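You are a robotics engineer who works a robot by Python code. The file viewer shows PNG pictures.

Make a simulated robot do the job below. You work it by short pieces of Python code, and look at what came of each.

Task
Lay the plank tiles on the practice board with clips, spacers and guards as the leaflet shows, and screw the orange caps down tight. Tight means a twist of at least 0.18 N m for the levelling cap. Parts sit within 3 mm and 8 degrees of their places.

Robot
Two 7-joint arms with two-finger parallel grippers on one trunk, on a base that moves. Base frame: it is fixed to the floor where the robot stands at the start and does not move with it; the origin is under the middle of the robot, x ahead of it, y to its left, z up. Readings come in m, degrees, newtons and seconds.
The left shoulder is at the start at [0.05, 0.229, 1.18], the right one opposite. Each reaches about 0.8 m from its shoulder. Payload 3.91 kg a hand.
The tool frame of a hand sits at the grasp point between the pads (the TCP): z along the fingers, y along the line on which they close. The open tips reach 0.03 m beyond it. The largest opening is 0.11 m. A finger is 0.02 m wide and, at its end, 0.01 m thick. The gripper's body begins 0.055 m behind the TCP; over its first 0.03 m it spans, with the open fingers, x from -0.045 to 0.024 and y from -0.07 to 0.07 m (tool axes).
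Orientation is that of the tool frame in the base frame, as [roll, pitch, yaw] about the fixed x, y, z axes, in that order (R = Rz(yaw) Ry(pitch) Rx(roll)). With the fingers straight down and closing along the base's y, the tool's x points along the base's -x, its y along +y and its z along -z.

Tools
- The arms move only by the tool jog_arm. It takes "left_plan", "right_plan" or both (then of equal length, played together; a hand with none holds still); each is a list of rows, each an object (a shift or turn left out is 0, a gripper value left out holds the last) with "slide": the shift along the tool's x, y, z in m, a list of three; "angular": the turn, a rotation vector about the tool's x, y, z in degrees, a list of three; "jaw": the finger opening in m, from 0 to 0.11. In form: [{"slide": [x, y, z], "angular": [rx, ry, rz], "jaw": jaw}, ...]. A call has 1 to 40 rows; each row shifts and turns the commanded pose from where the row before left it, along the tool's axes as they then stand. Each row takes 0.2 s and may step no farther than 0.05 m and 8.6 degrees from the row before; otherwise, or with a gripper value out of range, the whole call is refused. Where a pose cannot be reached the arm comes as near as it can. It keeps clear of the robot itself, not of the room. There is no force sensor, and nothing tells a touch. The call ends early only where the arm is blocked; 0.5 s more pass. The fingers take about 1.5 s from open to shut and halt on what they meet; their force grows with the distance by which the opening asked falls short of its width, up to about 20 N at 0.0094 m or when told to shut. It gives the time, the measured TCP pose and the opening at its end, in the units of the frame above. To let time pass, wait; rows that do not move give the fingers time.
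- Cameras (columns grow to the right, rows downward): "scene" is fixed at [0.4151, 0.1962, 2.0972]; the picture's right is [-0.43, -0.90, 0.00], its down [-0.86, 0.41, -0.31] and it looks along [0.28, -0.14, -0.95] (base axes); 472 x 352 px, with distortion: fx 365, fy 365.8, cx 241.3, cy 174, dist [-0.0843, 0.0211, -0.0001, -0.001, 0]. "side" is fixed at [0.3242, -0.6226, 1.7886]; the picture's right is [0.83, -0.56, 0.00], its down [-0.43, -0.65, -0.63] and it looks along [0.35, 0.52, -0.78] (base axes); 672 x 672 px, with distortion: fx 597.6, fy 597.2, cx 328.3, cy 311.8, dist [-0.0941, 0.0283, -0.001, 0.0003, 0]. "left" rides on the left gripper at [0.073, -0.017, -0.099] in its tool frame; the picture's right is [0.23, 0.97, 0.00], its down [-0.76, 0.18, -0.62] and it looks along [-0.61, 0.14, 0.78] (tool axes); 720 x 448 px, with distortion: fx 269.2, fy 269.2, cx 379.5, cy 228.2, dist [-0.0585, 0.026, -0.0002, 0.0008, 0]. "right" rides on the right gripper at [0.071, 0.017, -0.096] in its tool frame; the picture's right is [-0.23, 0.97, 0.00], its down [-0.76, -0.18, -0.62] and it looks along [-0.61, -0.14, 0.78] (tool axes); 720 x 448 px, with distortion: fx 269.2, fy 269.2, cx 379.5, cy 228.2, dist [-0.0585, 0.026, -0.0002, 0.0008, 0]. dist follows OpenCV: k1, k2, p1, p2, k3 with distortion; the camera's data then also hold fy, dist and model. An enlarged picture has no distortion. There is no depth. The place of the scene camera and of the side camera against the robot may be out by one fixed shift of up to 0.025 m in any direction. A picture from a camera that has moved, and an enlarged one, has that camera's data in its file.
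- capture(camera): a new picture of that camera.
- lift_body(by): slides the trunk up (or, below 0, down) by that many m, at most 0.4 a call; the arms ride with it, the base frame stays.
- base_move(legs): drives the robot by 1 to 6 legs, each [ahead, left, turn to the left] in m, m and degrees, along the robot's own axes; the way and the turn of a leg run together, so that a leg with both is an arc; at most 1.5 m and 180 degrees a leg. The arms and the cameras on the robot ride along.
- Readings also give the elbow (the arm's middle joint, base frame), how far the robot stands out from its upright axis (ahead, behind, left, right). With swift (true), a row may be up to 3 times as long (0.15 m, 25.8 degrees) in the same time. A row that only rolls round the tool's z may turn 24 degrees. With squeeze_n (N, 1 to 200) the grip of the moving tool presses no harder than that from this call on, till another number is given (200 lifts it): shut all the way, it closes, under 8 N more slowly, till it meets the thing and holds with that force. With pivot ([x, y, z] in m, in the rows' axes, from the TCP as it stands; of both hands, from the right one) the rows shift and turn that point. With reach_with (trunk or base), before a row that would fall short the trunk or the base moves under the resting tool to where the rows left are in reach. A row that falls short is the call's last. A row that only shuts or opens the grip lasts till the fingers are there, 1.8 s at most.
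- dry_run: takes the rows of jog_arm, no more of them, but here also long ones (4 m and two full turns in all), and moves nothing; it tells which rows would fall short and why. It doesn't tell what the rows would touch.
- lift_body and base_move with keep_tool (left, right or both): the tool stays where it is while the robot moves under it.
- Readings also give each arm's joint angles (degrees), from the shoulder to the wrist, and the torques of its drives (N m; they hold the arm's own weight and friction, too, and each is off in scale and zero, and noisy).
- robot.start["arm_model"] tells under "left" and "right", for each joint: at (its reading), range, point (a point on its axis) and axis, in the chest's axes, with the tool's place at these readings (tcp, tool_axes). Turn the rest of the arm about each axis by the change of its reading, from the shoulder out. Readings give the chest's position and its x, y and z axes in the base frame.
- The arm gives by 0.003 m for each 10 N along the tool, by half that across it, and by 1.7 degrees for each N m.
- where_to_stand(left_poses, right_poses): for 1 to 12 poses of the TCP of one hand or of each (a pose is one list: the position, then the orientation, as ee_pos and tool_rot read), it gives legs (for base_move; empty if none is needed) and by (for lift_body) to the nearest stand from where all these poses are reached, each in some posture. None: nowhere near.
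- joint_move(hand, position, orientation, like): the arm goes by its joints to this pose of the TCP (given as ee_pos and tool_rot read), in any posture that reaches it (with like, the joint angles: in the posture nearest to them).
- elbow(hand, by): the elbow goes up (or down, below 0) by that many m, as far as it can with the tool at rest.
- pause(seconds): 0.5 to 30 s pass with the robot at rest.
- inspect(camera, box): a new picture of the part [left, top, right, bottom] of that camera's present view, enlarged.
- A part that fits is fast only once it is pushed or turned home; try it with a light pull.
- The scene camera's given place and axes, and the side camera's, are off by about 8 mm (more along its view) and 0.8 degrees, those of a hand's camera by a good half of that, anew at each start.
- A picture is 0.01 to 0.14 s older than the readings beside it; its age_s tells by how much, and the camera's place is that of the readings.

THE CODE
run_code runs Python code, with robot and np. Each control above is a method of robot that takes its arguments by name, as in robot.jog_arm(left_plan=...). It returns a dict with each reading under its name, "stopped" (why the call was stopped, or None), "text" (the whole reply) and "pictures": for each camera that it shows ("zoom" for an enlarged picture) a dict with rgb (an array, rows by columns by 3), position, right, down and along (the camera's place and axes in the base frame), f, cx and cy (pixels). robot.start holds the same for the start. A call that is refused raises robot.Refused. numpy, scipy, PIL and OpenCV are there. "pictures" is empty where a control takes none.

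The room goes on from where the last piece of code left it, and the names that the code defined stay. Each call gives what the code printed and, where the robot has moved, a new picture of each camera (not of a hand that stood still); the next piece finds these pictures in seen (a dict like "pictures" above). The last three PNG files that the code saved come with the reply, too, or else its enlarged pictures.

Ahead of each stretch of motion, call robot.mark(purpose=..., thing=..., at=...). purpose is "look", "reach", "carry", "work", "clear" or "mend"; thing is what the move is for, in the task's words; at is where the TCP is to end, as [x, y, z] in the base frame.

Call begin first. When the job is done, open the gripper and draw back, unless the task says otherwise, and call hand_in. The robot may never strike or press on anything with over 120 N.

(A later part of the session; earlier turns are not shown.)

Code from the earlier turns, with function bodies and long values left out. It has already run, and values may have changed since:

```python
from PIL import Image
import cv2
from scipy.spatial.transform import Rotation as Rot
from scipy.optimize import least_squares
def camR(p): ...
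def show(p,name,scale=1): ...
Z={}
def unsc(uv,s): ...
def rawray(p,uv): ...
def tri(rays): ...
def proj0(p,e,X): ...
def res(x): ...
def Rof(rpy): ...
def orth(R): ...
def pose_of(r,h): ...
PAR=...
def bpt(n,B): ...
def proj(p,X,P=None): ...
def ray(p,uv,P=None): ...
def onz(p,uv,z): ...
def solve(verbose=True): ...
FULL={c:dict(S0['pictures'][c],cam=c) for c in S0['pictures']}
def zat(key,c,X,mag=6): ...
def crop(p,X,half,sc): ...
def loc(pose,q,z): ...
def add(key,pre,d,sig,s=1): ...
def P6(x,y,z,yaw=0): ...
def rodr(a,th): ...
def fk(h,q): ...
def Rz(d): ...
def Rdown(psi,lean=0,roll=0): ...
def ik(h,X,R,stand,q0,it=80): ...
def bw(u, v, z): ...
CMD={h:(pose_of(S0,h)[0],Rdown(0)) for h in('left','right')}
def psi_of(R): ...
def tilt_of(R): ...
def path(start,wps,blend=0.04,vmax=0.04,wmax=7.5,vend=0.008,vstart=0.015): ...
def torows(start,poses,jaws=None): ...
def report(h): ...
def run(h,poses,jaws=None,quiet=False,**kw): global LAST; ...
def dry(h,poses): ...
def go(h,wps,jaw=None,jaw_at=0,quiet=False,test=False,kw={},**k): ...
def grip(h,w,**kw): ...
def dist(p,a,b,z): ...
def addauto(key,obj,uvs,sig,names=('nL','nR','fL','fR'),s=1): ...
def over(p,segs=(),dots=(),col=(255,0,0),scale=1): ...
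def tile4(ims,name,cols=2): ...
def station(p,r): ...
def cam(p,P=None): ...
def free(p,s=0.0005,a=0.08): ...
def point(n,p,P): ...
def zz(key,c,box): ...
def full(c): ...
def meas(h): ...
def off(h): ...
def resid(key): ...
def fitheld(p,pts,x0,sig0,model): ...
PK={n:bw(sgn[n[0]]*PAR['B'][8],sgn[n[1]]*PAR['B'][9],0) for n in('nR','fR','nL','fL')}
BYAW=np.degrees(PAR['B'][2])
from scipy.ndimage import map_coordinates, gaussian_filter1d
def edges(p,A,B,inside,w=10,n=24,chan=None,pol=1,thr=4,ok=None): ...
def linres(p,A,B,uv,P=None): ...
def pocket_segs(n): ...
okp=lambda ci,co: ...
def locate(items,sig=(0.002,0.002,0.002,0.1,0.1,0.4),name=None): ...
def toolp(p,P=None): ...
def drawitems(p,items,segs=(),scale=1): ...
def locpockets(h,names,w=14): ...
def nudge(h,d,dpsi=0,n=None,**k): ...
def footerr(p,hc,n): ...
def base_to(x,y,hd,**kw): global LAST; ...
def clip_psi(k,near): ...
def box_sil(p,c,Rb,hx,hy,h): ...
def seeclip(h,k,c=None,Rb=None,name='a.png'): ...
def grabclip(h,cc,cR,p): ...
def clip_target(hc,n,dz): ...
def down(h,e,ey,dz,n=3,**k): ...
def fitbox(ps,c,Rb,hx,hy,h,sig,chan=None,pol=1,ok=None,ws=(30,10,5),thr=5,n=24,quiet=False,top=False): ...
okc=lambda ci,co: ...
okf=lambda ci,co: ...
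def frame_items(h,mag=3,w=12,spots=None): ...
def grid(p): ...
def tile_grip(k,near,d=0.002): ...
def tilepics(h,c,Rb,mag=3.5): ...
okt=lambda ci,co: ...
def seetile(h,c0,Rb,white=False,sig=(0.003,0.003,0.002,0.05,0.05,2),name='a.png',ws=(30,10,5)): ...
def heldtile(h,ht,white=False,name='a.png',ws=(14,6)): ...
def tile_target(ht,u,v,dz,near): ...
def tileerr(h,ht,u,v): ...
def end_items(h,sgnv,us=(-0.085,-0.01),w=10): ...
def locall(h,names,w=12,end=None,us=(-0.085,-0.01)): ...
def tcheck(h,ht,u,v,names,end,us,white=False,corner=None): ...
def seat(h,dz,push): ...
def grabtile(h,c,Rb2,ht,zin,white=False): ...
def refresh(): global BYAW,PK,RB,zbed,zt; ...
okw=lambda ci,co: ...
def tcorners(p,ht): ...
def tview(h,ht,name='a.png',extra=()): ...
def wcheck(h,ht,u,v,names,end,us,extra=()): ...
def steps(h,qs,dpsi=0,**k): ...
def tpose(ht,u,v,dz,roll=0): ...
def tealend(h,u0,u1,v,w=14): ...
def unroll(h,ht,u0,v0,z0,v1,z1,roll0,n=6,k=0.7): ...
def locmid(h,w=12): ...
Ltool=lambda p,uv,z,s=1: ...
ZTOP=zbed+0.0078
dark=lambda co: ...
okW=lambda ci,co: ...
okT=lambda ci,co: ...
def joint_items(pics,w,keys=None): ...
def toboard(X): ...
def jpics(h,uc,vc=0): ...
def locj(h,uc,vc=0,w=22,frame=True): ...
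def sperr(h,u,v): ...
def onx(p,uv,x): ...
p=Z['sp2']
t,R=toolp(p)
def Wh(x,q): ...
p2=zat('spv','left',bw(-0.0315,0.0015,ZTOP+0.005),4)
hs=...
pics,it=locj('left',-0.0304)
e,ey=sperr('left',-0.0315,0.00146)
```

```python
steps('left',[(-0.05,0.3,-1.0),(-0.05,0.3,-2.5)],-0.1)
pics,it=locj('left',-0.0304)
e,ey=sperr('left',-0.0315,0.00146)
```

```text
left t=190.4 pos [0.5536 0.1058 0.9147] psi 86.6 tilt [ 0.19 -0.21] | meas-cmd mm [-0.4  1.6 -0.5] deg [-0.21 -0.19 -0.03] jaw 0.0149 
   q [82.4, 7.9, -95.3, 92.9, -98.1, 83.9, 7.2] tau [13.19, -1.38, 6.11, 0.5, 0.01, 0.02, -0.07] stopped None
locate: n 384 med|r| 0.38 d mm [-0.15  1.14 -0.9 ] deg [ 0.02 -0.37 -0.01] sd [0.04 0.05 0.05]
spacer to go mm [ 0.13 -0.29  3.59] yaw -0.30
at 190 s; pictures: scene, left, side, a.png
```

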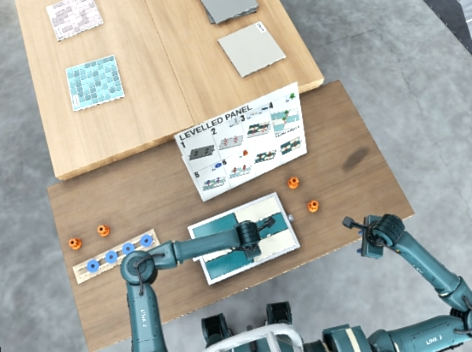

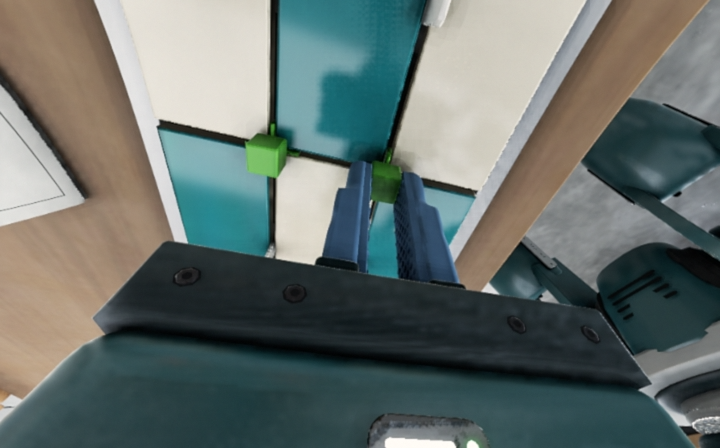

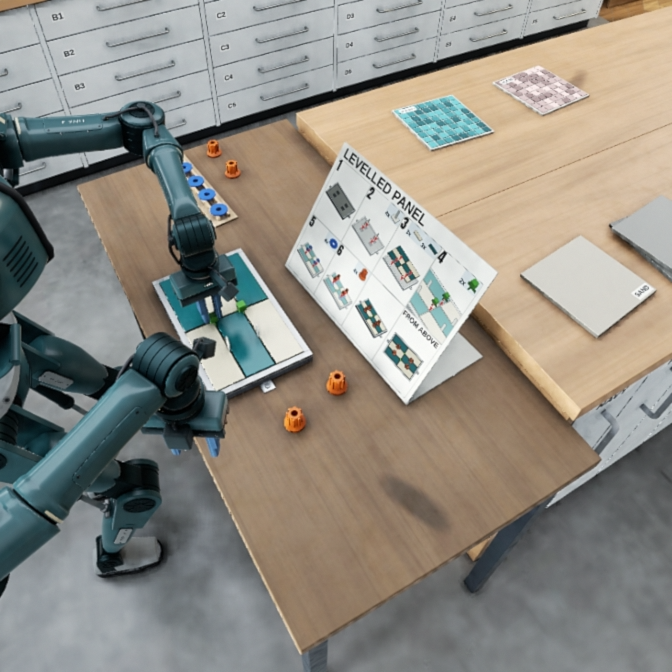

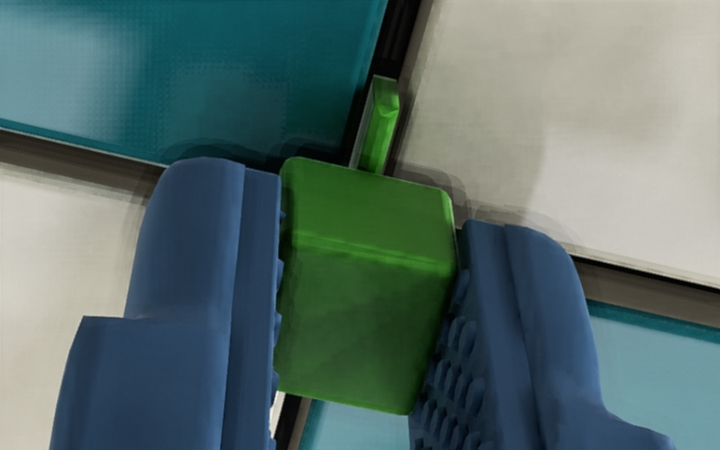

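```python
robot.mark(purpose='work',thing='press the second green spacer home',at=list(CMD['left'][0]+[0,0,-0.004]))
steps('left',[(0,-0.1,-2.0),(0,-0.1,-4.0)],0)
pics,it=locj('left',-0.0304)
e,ey=sperr('left',-0.0315,0.00146)
```

```text
left t=191.0 pos [0.5534 0.1045 0.9114] psi 86.6 tilt [ 0.29 -0.22] | meas-cmd mm [-0.6  0.4  0.2] deg [-0.22 -0.29 -0.03] jaw 0.0149 
   q [82.2, 7.7, -95.5, 92.6, -98.4, 83.7, 7.1] tau [11.77, -0.16, 5.53, 0.86, -0.16, -0.08, -0.11] stopped None
locate: n 364 med|r| 0.42 d mm [-0.79  1.07 -0.51] deg [-0.01 -0.33 -0.01] sd [0.04 0.05 0.05]
spacer to go mm [0.22 0.38 6.1 ] yaw -0.31
at 191 s; pictures: scene, side, a.png
```

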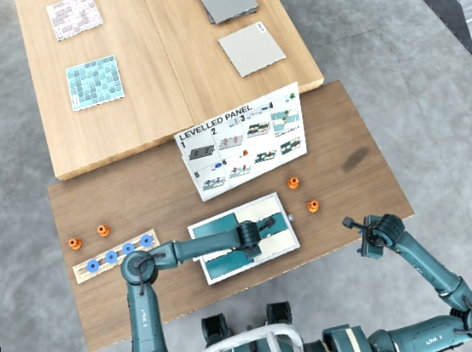

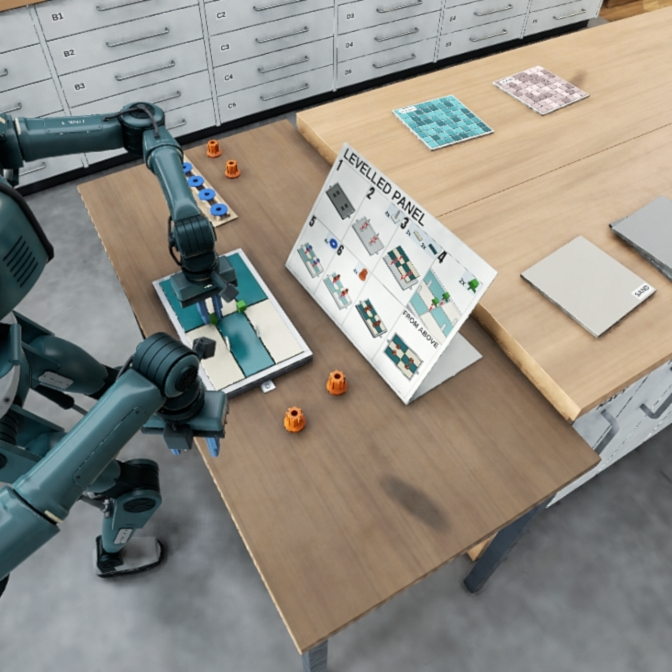

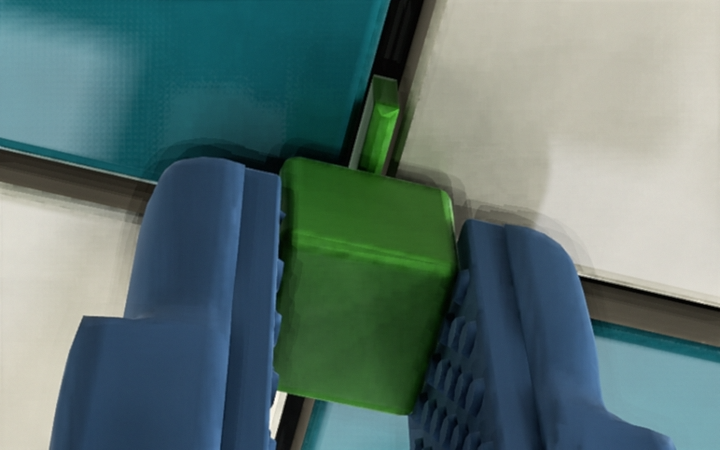

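```python
steps('left',[(0,0.2,-1.5)],0)
pics,it=locj('left',-0.0304)
e,ey=sperr('left',-0.0315,0.00146)
```

```text
left t=191.4 pos [0.5532 0.1046 0.9114] psi 86.6 tilt [ 0.48 -0.33] | meas-cmd mm [-0.8  0.3  1.7] deg [-0.33 -0.48 -0.03] jaw 0.0149 
   q [82.2, 7.8, -95.5, 92.8, -98.5, 83.7, 7.3] tau [10.25, -1.18, 4.13, 0.95, 0.08, -0.23, -0.06] stopped None
locate: n 358 med|r| 0.40 d mm [-1.05  1.24 -0.37] deg [-0.01 -0.34  0.  ] sd [0.04 0.05 0.05]
spacer to go mm [0.23 0.37 6.13] yaw -0.31
at 191 s; pictures: scene, side, a.png
```

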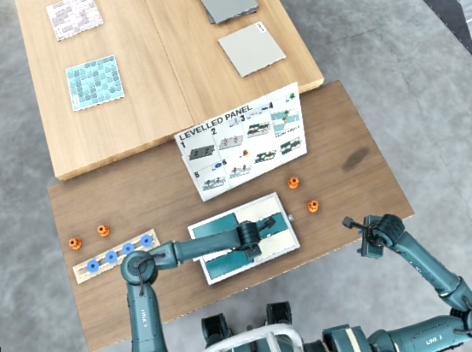

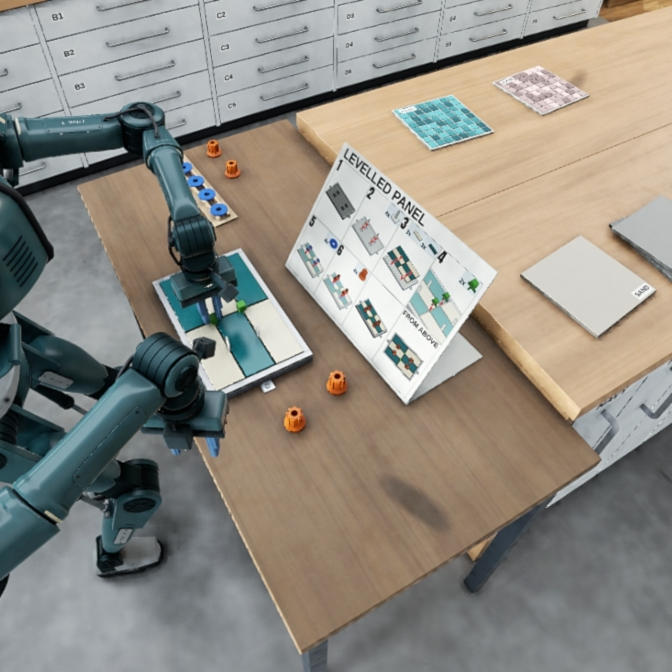

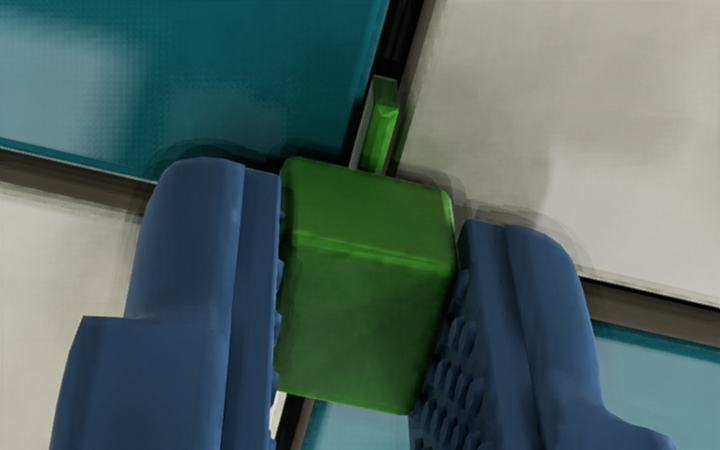

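```python
for c in('side','scene'): full(c)
for k in ('g1','g2','g3','g4','k1','k2','k3','k4'): print(k,PAR[k])
p=zat('gs','side',np.array([0.716,0.48,0.865]),6); show(p,'a.png')
p=zat('gc','scene',np.array([0.716,0.50,0.865]),4); show(p,'b.png')
print(PK)
```

```text
g1 [0.7162 0.4045 0.8685]
g2 [0.7172 0.4705 0.8684]
g3 [0.7164 0.5327 0.8683]
g4 [0.7155 0.5994 0.8682]
k1 [ 0.5763 -0.1661  0.8841]
k2 [ 0.6816 -0.1436  0.8841]
k3 [0.8156 0.5269 0.8847]
k4 [0.8148 0.6323 0.8849]
{'nR': array([0.5494, 0.0272, 0.    ]), 'fR': array([0.6101, 0.0233, 0.    ]), 'nL': array([0.5593, 0.18  , 0.    ]), 'fL': array([0.62  , 0.1761, 0.    ])}
at 191 s; pictures: a.png, b.png
```

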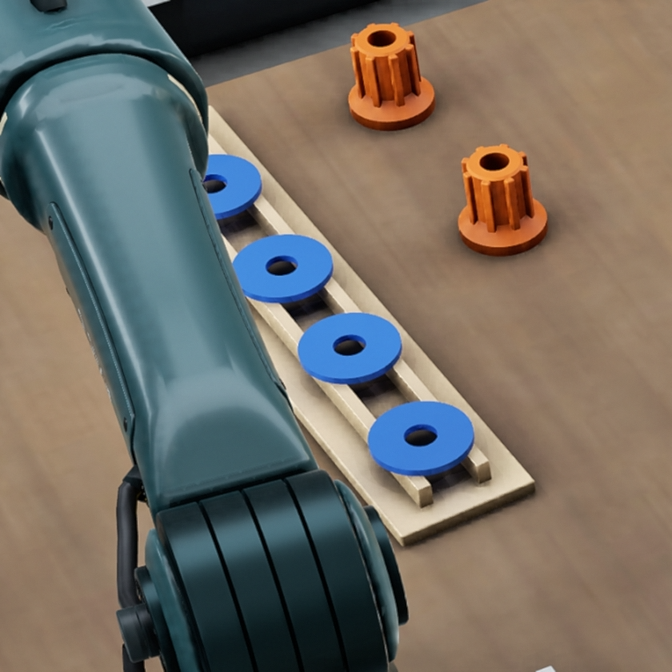

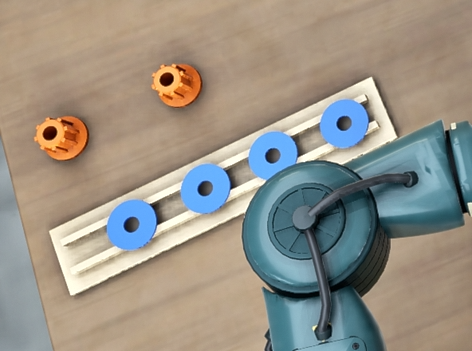

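```python
h='left'
t,R=CMD[h]
robot.mark(purpose='clear',thing='second green spacer',at=list(t+[0,0,0.065]))
run(h,[(t+[0,0,0.002],R)],[None],quiet=True)
grip(h,0.030,quiet=True)
g=PAR['g1']
robot.mark(purpose='reach',thing='first blue guard',at=[g[0],g[1],0.915])
t,R=CMD[h]
ps=path(CMD[h],[(np.r_[t[:2],0.985],R),(np.r_[g[:2],0.975],Rdown(90)),(np.r_[g[:2],0.915],Rdown(90))],blend=0.035)
js=[None]*len(ps); js[5]=0.056
print(len(ps))
run(h,ps,js)
p=zat('g','left',g,3); show(p,'a.png')
```

```text
14
left t=195.7 pos [0.7154 0.4049 0.9151] psi 89.7 tilt [ 0.2 -0.2] | meas-cmd mm [-0.8  0.4  0.1] deg [-0.2 -0.2 -0.3] jaw 0.0561 
   q [80.4, 54.4, -91.0, 95.4, -96.5, 81.6, -34.0] tau [11.93, 1.4, 6.31, 0.68, -0.13, -0.09, -0.05] stopped None
at 196 s; pictures: scene, left, side, a.png
```

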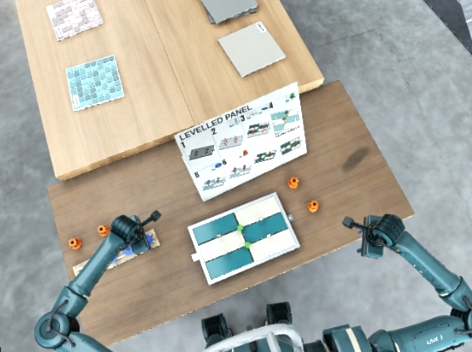

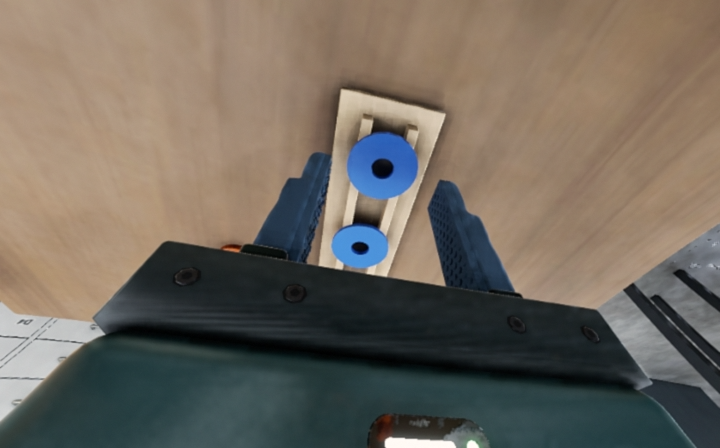

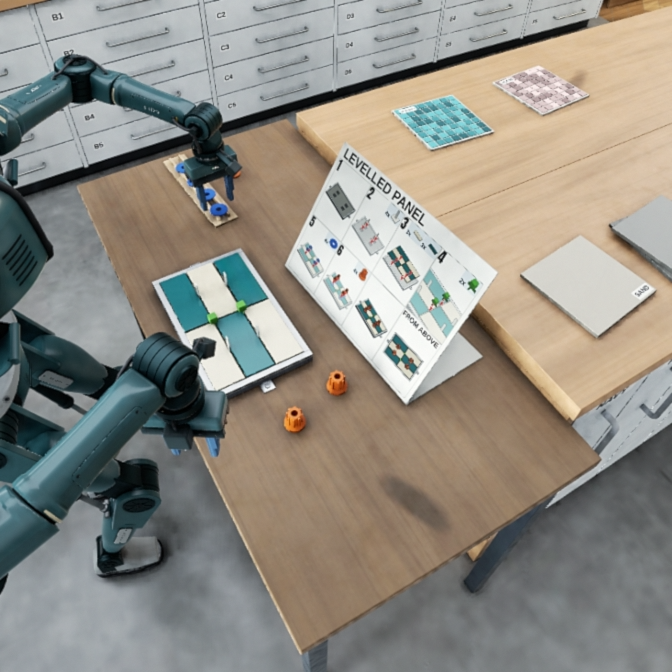

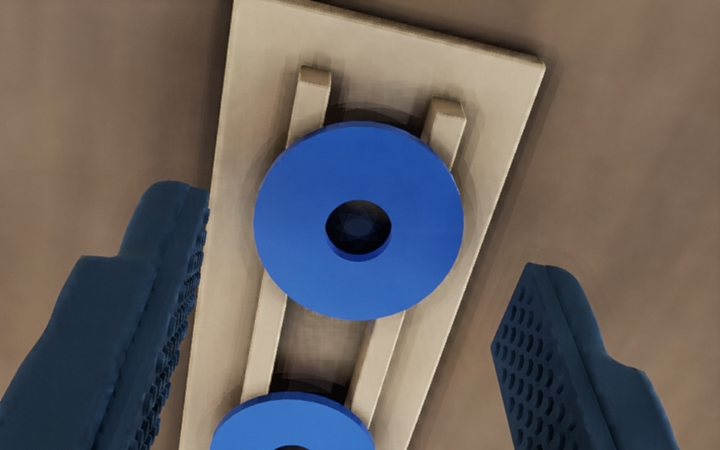

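```python
BLUE=(-0.7,-0.3,1.0)
def cedges(p,c,Rc,r,angs,chan,pol,w,thr=3,ok=None):
    """edge points near a projected circle; pol=+1: inside of circle has more of chan"""
    im=p['rgb'].astype(np.float32); g=im@np.array(chan,np.float32); H,W=g.shape; out=[]; s=np.arange(-w-4,w+4.01,0.5)
    cc=proj(p,c)
    for a in angs:
        f=lambda a: proj(p,c+Rc@np.array([r*np.cos(a),r*np.sin(a),0]))
        q=f(a); d=f(a+0.01)-f(a-0.01); d/=np.linalg.norm(d); nn=np.array([-d[1],d[0]])
        if (cc-q)@nn<0: nn=-nn
        P_=q+s[:,None]*nn
        if P_.min()<3 or P_[:,0].max()>W-4 or P_[:,1].max()>H-4: continue
        pr=np.mean([map_coordinates(g,(P_+k*d)[:,::-1].T,order=1) for k in(-1,0,1)],0)
        gr=pol*gaussian_filter1d(pr,1.6,order=1)*2; j=8+np.argmax(gr[8:-8])
        if gr[j]<thr: continue
        den=gr[j-1]-2*gr[j]+gr[j+1]; dj=0.5*(gr[j-1]-gr[j+1])/den if den<0 else 0
        uv=q+(s[j]+0.5*np.clip(dj,-1,1))*nn
        if ok is not None:
            ci=im[tuple(np.round(uv+3*nn).astype(int)[::-1])];co=im[tuple(np.round(uv-3*nn).astype(int)[::-1])]
            if not ok(ci,co): continue
        out.append(uv)
    return np.array(out).reshape(-1,2)
def cres(p,c,Rc,r,uv):
    """radial residual in px of points uv against a circle"""
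    if not len(uv): return np.zeros(0)
    n=Rc[:,2]; out=[]
    o,Rm,f=cam(p)
    D=np.array([ray(p,u)[1] for u in uv]); X=o+D*(((c-o)@n)/(D@n))[:,None]; q=X-c; rr=np.linalg.norm(q,axis=1)
    return (rr-r)*f/np.linalg.norm(c-o)
def circ(c,Rc,r,n=48):
    a=np.linspace(0,2*np.pi,n+1); P_=c+(Rc@np.c_[r*np.cos(a),r*np.sin(a),0*a].T).T
    return list(zip(P_[:-1],P_[1:]))
GD=dict(r=0.02085,rh=0.0065,th=0.003)
def fitguard(p,c0,R0=np.eye(3),sig=(0.003,0.003,0.0005,0.1,0.1),free=False,ws=(25,8,4),skip=None,name='a.png',hole=True):
    x=np.zeros(8); s=np.r_[sig[:3],np.radians(sig[3:]),[0.001 if free else 1e-6]*3]
    def un(x): return c0+x[:3],Rot.from_rotvec([x[3],x[4],0]).as_matrix()@R0,GD['r']+x[5],GD['rh']+x[6],GD['th']+x[7]
    for w in ws:
        c,Rc,r,rh,th=un(x); o=Rc.T@(cam(p)[0]-c); a0=np.arctan2(o[1],o[0]); dn=-Rc[:,2]
        near=a0+np.radians(np.arange(-72,73,4)); far=a0+np.radians(np.arange(92,269,4))
        if skip is not None: near=near[skip(near)]; far=far[skip(far)]
        E=[(1,0,cedges(p,c+dn*th,Rc,r,near,BLUE,1,w)),(0,0,cedges(p,c,Rc,r,far,BLUE,1,w))]
        if hole: E+=[(0,1,cedges(p,c,Rc,rh,a0+np.radians(np.arange(-66,67,6)),BLUE,-1,min(w,12))),(1,1,cedges(p,c+dn*th,Rc,rh,a0+np.radians(np.arange(126,235,6)),BLUE,-1,min(w,12)))]
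        def res(x):
            c,Rc,r,rh,th=un(x)
            return np.concatenate([cres(p,c-Rc[:,2]*th*b,Rc,rh if k else r,uv) for b,k,uv in E]+[x/s])
        so=least_squares(res,x,x_scale=s); so=least_squares(res,so.x,x_scale=s,loss='cauchy',f_scale=1.0); x=so.x
    c,Rc,r,rh,th=un(x); sd=np.sqrt(np.diag(np.linalg.inv(so.jac.T@so.jac)))
    print('guard',c.round(4),'d mm',(x[:3]*1e3).round(2),'tilt',np.degrees(x[3:5]).round(2),'r,rh,th',np.round([r*1e3,rh*1e3,th*1e3],2),'n',[len(e[2]) for e in E],'med %.2f'%np.median(np.abs(so.fun[:-8])),'sd',(sd[:3]*1e3).round(2))
    im=over(p,circ(c,Rc,r)+circ(c,Rc,rh))
    for b,k,uv in E:
        for u in uv: cv2.circle(im,tuple(np.round(u).astype(int).tolist()),1,(255,255,0),-1)
    Image.fromarray(im).save(name)
    return c,Rc,(r,rh,th)
p=zat('g','left',PAR['g1'],5)
c,Rc,d=fitguard(p,np.array(PAR['g1']),free=True)
t,R=toolp(p); print(R.T@(c-t))
FULL['side']=full('side')
q=zat('bs','side',bw(0,0,ZTOP),4.5); show(q,'b.png')
```

```text
guard [0.7163 0.405  0.8685] d mm [0.09 0.53 0.01] tilt [ 0.02 -0.04] r,rh,th [20.82  6.67  2.96] n [37, 45, 23, 19] med 0.12 sd [0.06 0.24 0.5 ]
[ 0.0002 -0.0003  0.0468]
at 196 s; pictures: a.png, b.png
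```

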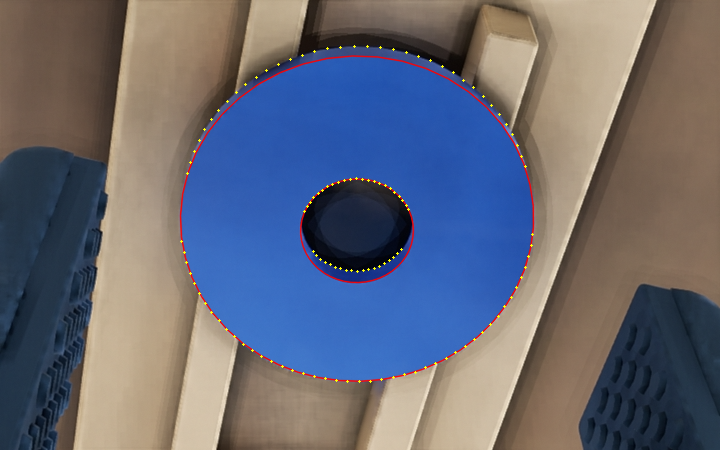

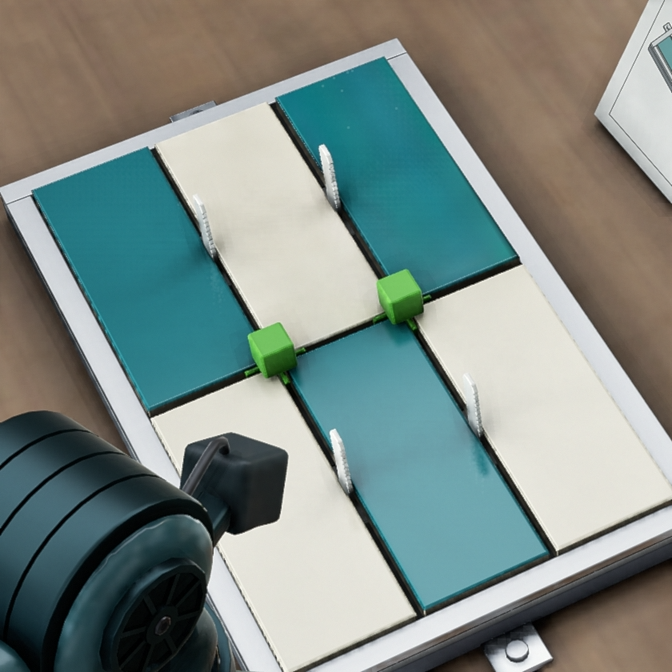

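```python
GD.update(r=0.02082,rh=0.00667,th=0.003)
def grabguard(h,c,p,depth=0.0058):
    t,R=toolp(p); tgt=c+[0,0,0.0317-depth]; e=tgt-t; print('to go',(e*1e3).round(1))
    t0,R0=CMD[h]
    ps=[(t0+np.r_[e[:2]*a,e[2]*b],R0) for a,b in((1,0.45),(1,0.8),(1,1))]
    run(h,ps,[0.05,None,None],quiet=True)
    q=zat('g2',h,c,5); c2,_,_=fitguard(q,c,ws=(14,5),hole=True); t,R=toolp(q); print('in tool',((R.T@(c2-t))*1e3).round(2))
    return c2
c2=grabguard('left',c,p)
report('left')
```

```text
to go [  0.4  -0.4 -20.9]
guard [0.7168 0.4052 0.8695] d mm [0.44 0.15 0.94] tilt [ 0.05 -0.09] r,rh,th [20.82  6.67  3.  ] n [37, 45, 23, 19] med 0.18 sd [0.03 0.06 0.1 ]
in tool [-0.02  0.84 25.22]
left t=196.7 pos [0.7176 0.4054 0.8945] psi 89.7 tilt [ 0.2 -0.2] | meas-cmd mm [1.  1.2 0.4] deg [-0.2 -0.2 -0.3] jaw 0.0501 
   q [80.6, 53.6, -94.4, 94.1, -96.6, 78.2, -34.1] tau [11.89, 1.29, 6.37, 1.03, -0.1, -0.07, -0.06] stopped None
at 197 s; pictures: scene, left, side, a.png
```

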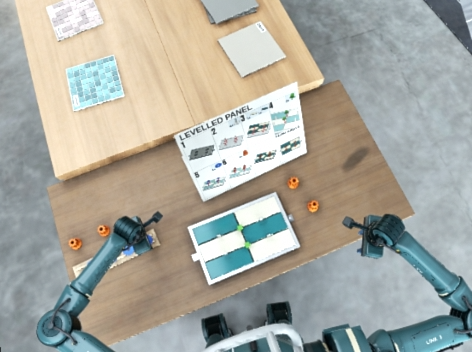

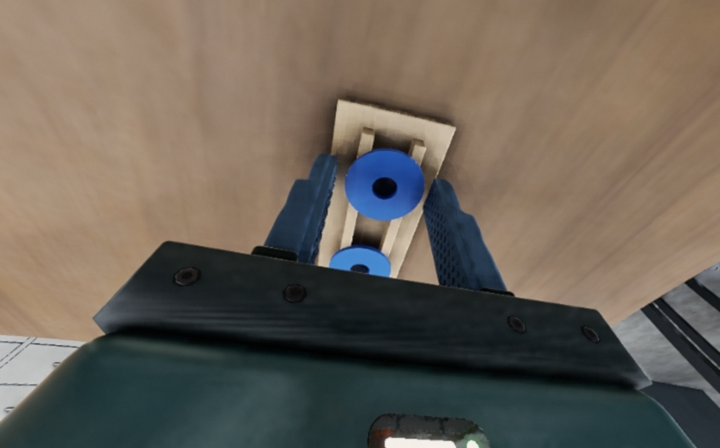

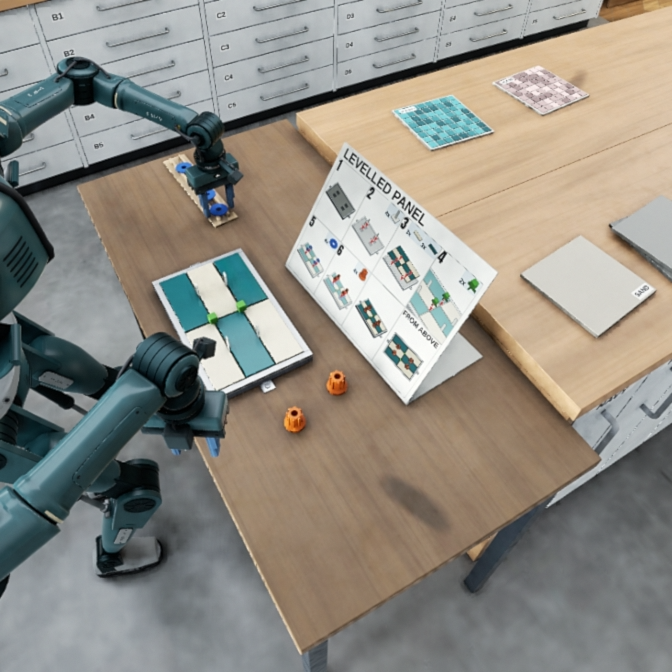

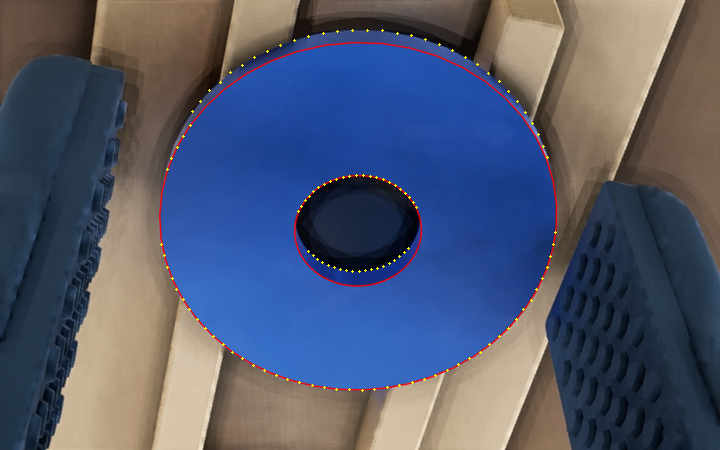

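```python
grip('left',0.0,squeeze_n=200)
robot.mark(purpose='carry',thing='first blue guard to the far right stem',at=list(bw(0.0304,-0.0765,0.90)))
t,R=CMD['left']
run('left',[(t+[0,0,0.005],R),(t+[0,0,0.014],R)])
def heldguard(h,hg=(0,0,0.0255),name='a.png'):
    p=full(h); t,R=toolp(p); c0=t+R@np.array(hg); q=zat('hg',h,c0,5)
    Rd=R@np.diag([1,-1,-1.])
    o=Rd.T@(cam(q)[0]-c0)
    c,Rc,_=fitguard(q,c0,Rd,sig=(0.002,0.002,0.002,3,3),ws=(16,6,3),skip=lambda a:np.abs(np.cos(a))>0.5,name=name)
    t,R=toolp(q); hg=R.T@(c-t); print('guard in tool mm',(hg*1e3).round(2),'normal in tool',(R.T@Rc[:,2]).round(3)); return hg
hg=heldguard('left')
```

```text
left t=197.6 pos [0.7174 0.4056 0.8945] psi 89.7 tilt [ 0.2 -0.2] | meas-cmd mm [0.8 1.4 0.4] deg [-0.2 -0.2 -0.3] jaw 0.0405 
   q [80.5, 53.6, -94.4, 94.1, -96.6, 78.2, -34.1] tau [12.54, 0.9, 6.34, 0.69, -0.02, 0.03, -0.09] stopped None
left t=198.6 pos [0.7149 0.4053 0.9077] psi 89.7 tilt [ 0.2 -0.2] | meas-cmd mm [-1.7  1.1 -0.4] deg [-0.2 -0.2 -0.3] jaw 0.0405 
   q [81.8, 54.2, -93.6, 95.1, -95.8, 79.9, -33.9] tau [11.91, 0.09, 6.4, 0.48, -0.05, -0.08, -0.06] stopped None
guard [0.7165 0.4047 0.883 ] d mm [0.09 0.   0.07] tilt [0.54 0.21] r,rh,th [20.82  6.67  3.  ] n [30, 30, 23, 19] med 0.27 sd [0.04 0.1  0.19]
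guard in tool mm [-0.   -0.09 25.43] normal in tool [ 0.009 -0.004 -1.   ]
at 199 s; pictures: scene, left, side, a.png
```

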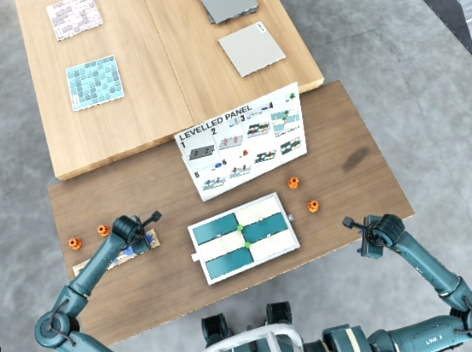

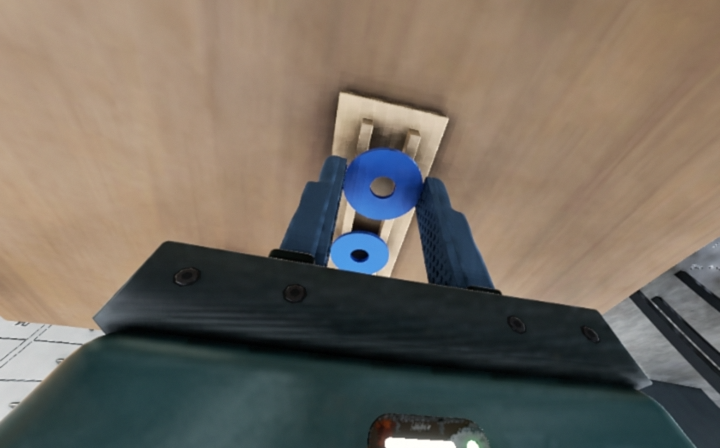

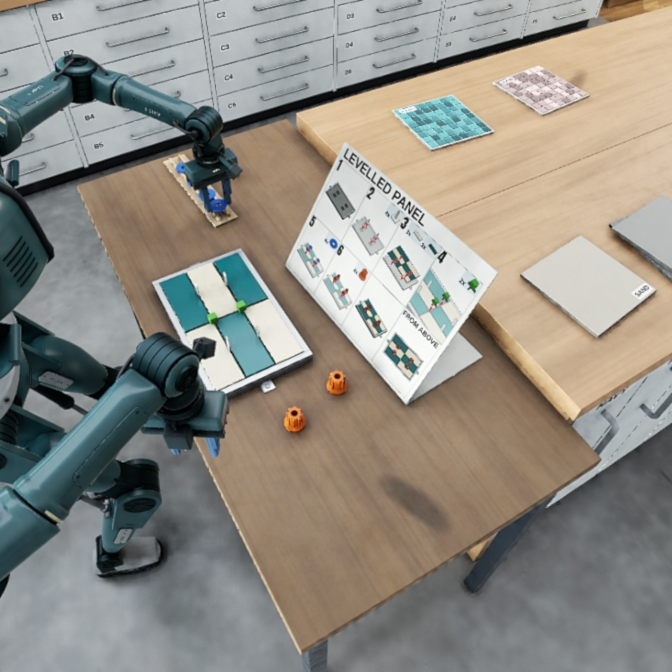

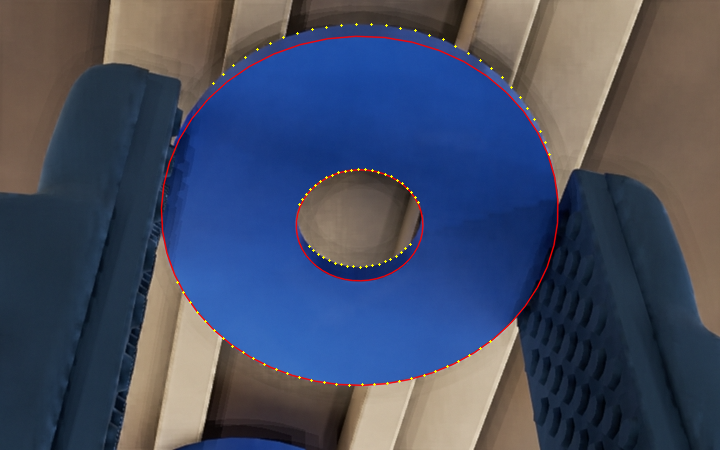

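```python
FULL['side']=full('side'); FULL['scene']=full('scene')
SU={'nR':(-0.0304,-0.0765),'fR':(0.0304,-0.0765),'nL':(-0.0304,0.0765),'fL':(0.0304,0.0765)}
ZST=0.9096
def stemsegs(u,v,du=0,dv=0):
    S=[]
    for s in(-0.0011,0.0011):
        P_=[bw(u+s,v-0.006,ZTOP),bw(u+s+du,v-0.006+dv,ZST),bw(u+s+du,v+0.006+dv,ZST),bw(u+s,v+0.006,ZTOP)]
        S+=list(zip(P_[:-1],P_[1:]))
    return S
ims=[];ims2=[]
for n,(u,v) in SU.items():
    X=bw(u,v,0.893); p=zat('st'+n,'side',X,6); cu,cv_=np.round(proj(p,X)).astype(int)
    a=cv2.resize(p['rgb'],None,fx=3,fy=3,interpolation=cv2.INTER_CUBIC); b=over(p,stemsegs(u,v),scale=3)
    sl=(slice(3*cv_-200,3*cv_+200),slice(3*cu-100,3*cu+100))
    ims.append(np.vstack([a[sl],b[sl]]))
    p=zat('sc'+n,'scene',X,6); cu,cv_=np.round(proj(p,X)).astype(int)
    a=cv2.resize(p['rgb'],None,fx=5,fy=5,interpolation=cv2.INTER_CUBIC); b=over(p,stemsegs(u,v),scale=5)
    sl=(slice(5*cv_-120,5*cv_+120),slice(5*cu-120,5*cu+120))
    ims2.append(np.vstack([a[sl],b[sl]]))
Image.fromarray(np.hstack(ims)).save('a.png');Image.fromarray(np.hstack(ims2)).save('b.png')
```

```text
at 199 s; pictures: a.png, b.png
```

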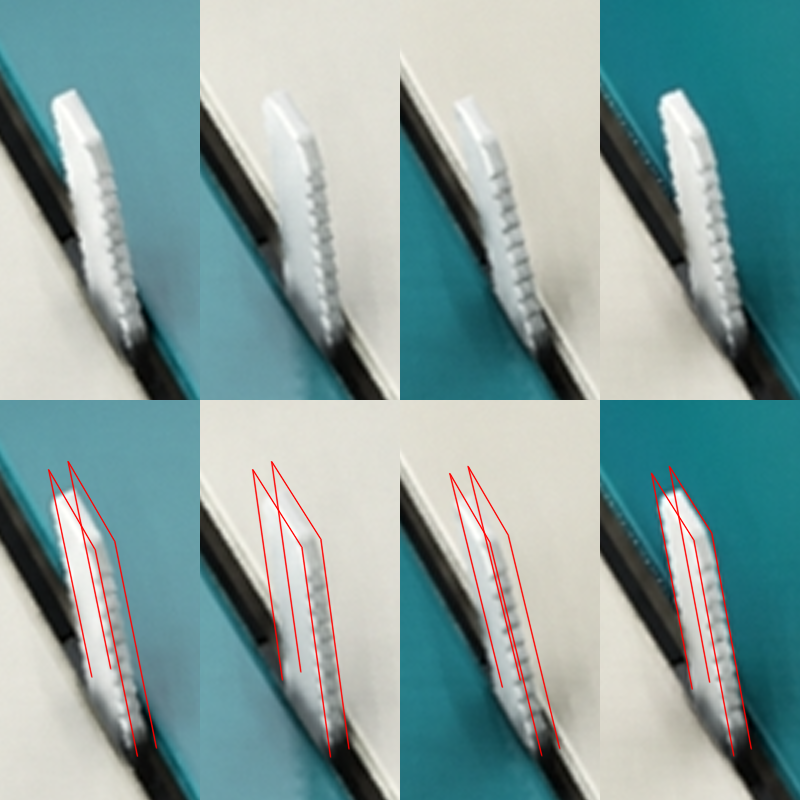

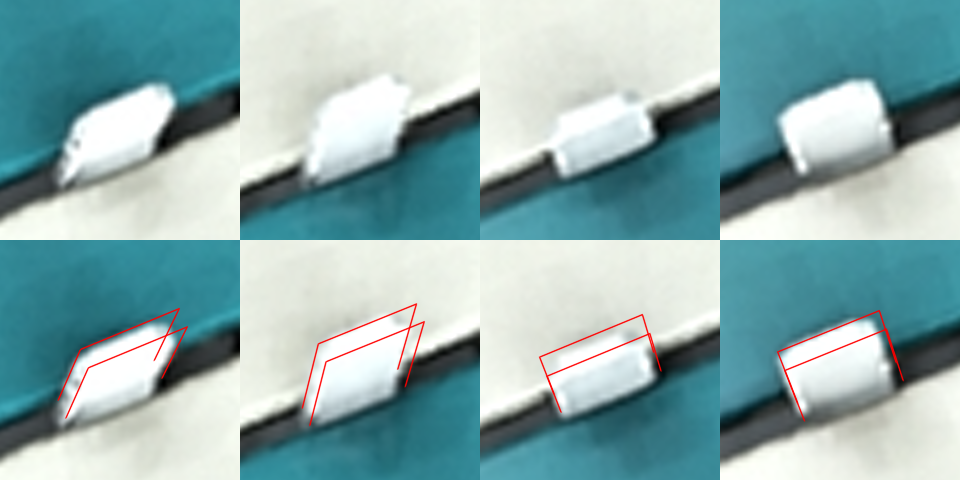

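```python
SU={'nR':(-0.0310,-0.0765),'fR':(0.0304,-0.0765),'nL':(-0.0312,0.0765),'fL':(0.0304,0.0765)}
def carryguard(n,test=False):
    h='left'; t,R=CMD[h]; X=bw(*SU[n],0.944); Rg=Rdown(90+BYAW)
    robot.mark(purpose='carry',thing='blue guard onto the %s stem'%NAME[n],at=list(bw(*SU[n],0.905)))
    return go(h,[(np.r_[t[:2],0.972],R),(np.r_[X[:2],0.975],Rg),(X,Rg)],blend=0.03,test=test)
NAME={'nR':'near right','fR':'far right','nL':'near left','fL':'far left'}
carryguard('fR',True)
carryguard('fR')
p=zat('hg','left',bw(*SU['fR'],0.905),4); Image.fromarray(over(p,stemsegs(*SU['fR']))).save('a.png')
```

```text
15 rows
every row is in reach
left t=201.9 pos [0.6108 0.0248 0.9427] psi 86.1 tilt [-0.03 -0.4 ] | meas-cmd mm [ 0.7  1.5 -1.3] deg [-0.4   0.03 -0.19] jaw 0.0405 
   q [85.2, -7.6, -91.9, 62.0, -93.4, 86.3, -9.2] tau [14.59, -0.47, 5.6, 0.74, -0.11, -0.05, -0.01] stopped None
at 202 s; pictures: scene, left, side, a.png
```

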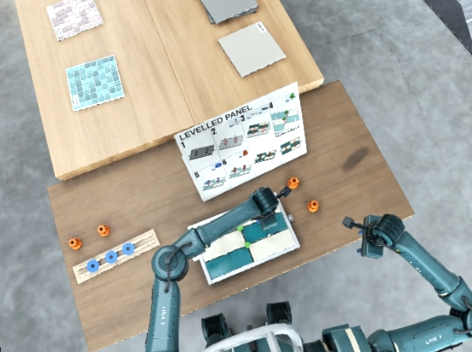

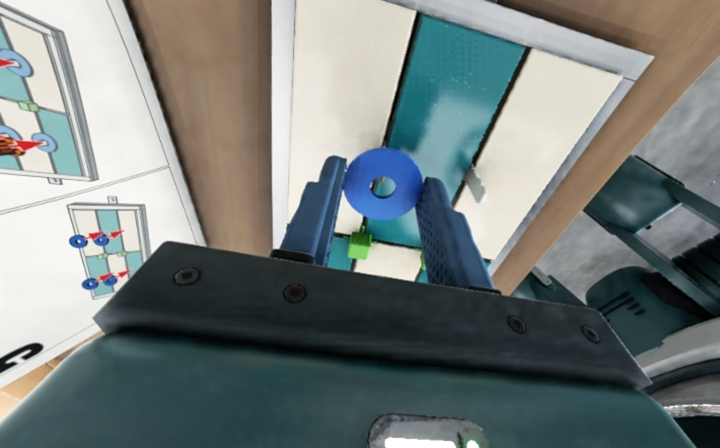

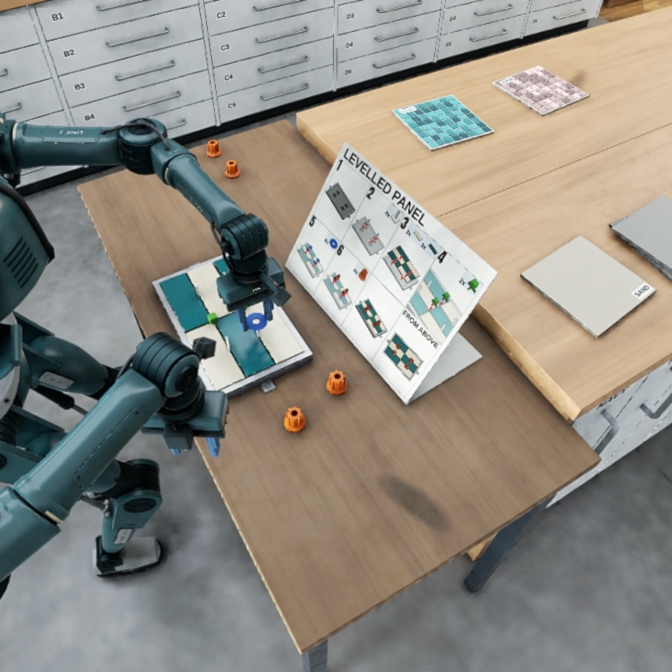

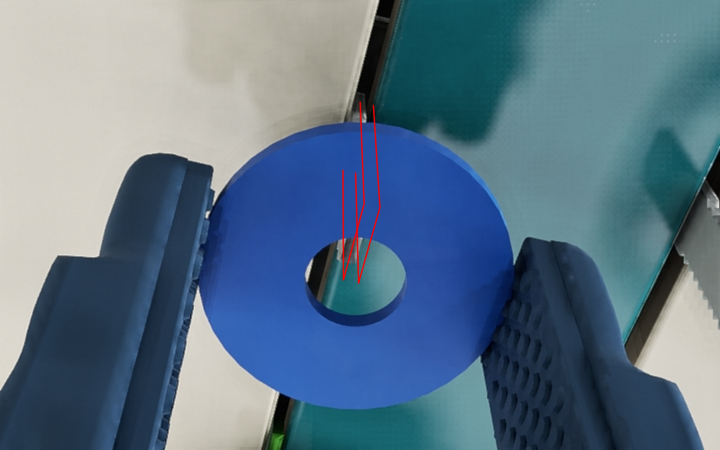

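```python
def stemtop(u,v,hw=0.0035):
    P_=[bw(u+a*0.0011,v+b*hw,ZST) for a,b in((-1,-1),(-1,1),(1,1),(1,-1),(-1,-1))]
    return list(zip(P_[:-1],P_[1:]))
def guarderr(n,h='left',held=True):
    global hg
    if held: hg=heldguard(h,hg,name='b.png')
    pics,it=frame_items(h,w=14); locate(it,sig=(0.002,0.002,0.002,0.1,0.1,0.4))
    p=zat('hg',h,bw(*SU[n],ZST),6); t,R=toolp(p); q=toboard(t+R@hg)
    e=np.r_[np.array(SU[n])-q[:2],q[2]-0.003-ZST]*1e3
    print('guard to go mm',e[:2].round(2),'bottom above stem top %.1f'%e[2],'above tile %.1f'%((q[2]-0.003-ZTOP)*1e3),'tips above tile %.1f'%((t[2]-0.0317-ZTOP)*1e3))
    a=cv2.resize(p['rgb'],None,fx=2,fy=2,interpolation=cv2.INTER_CUBIC); b=over(p,stemtop(*SU[n]),scale=2)
    Image.fromarray(np.hstack([a[250:700,500:940],b[250:700,500:940]])).save('a.png')
    return e
e=guarderr('fR')
```

```text
guard [0.6107 0.0246 0.9182] d mm [-0.06  0.09 -0.19] tilt [0.73 0.15] r,rh,th [20.82  6.67  3.  ] n [30, 30, 23, 13] med 0.26 sd [0.04 0.1  0.2 ]
guard in tool mm [-0.09 -0.02 25.62] normal in tool [ 0.013 -0.004 -1.   ]
locate: n 80 med|r| 0.11 d mm [-0.68 -0.56  0.06] deg [ 0.05 -0.    0.05] sd [0.21 0.13 0.16]
guard to go mm [ 0.11 -0.7 ] bottom above stem top 5.7 above tile 42.3 tips above tile 39.2
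at 202 s; pictures: b.png, a.png
```

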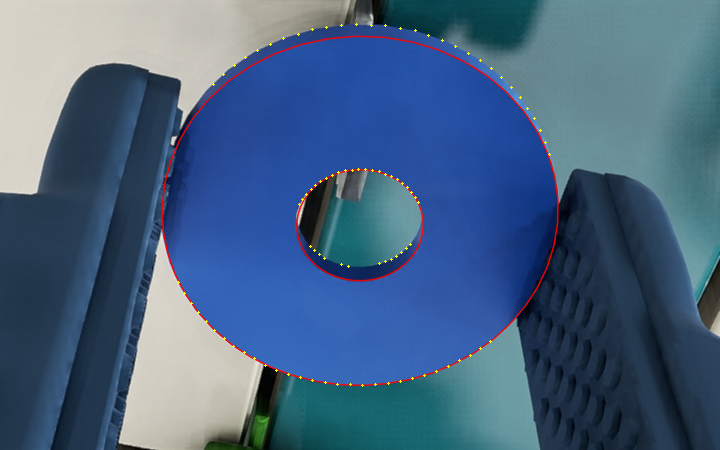

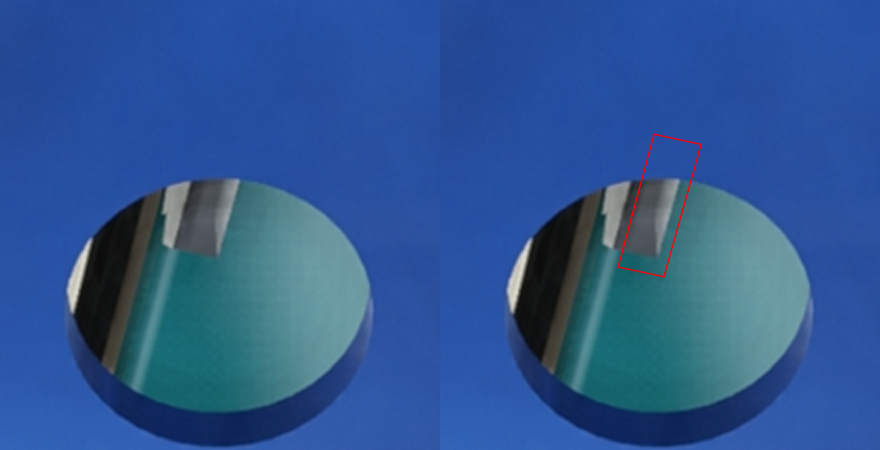

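```python
steps('left',[(0.3,-0.9,-3),(0.3,-0.9,-7),(0.3,-0.9,-10)],0)
e=guarderr('fR')
```

```text
left t=202.9 pos [0.6087 0.0245 0.9356] psi 86.1 tilt [-0.21 -0.19] | meas-cmd mm [-1.7  2.1  1.6] deg [-0.19  0.21 -0.19] jaw 0.0405 
   q [84.3, -8.1, -92.6, 61.4, -93.9, 85.5, -9.4] tau [14.51, -1.0, 5.4, 0.66, -0.1, -0.1, 0.0] stopped None
guard [0.6088 0.0238 0.9101] d mm [ 0.01 -0.06  0.12] tilt [0.62 0.17] r,rh,th [20.82  6.67  3.  ] n [30, 30, 23, 15] med 0.24 sd [0.04 0.1  0.19]
guard in tool mm [-0.03 -0.04 25.51] normal in tool [ 0.011 -0.004 -1.   ]
locate: n 69 med|r| 0.11 d mm [ 0.46 -1.11 -1.66] deg [ 0.03 -0.01  0.03] sd [0.21 0.12 0.17]
guard to go mm [0.77 0.67] bottom above stem top -4.2 above tile 32.5 tips above tile 29.3
at 203 s; pictures: scene, left, side, b.png, a.png
```

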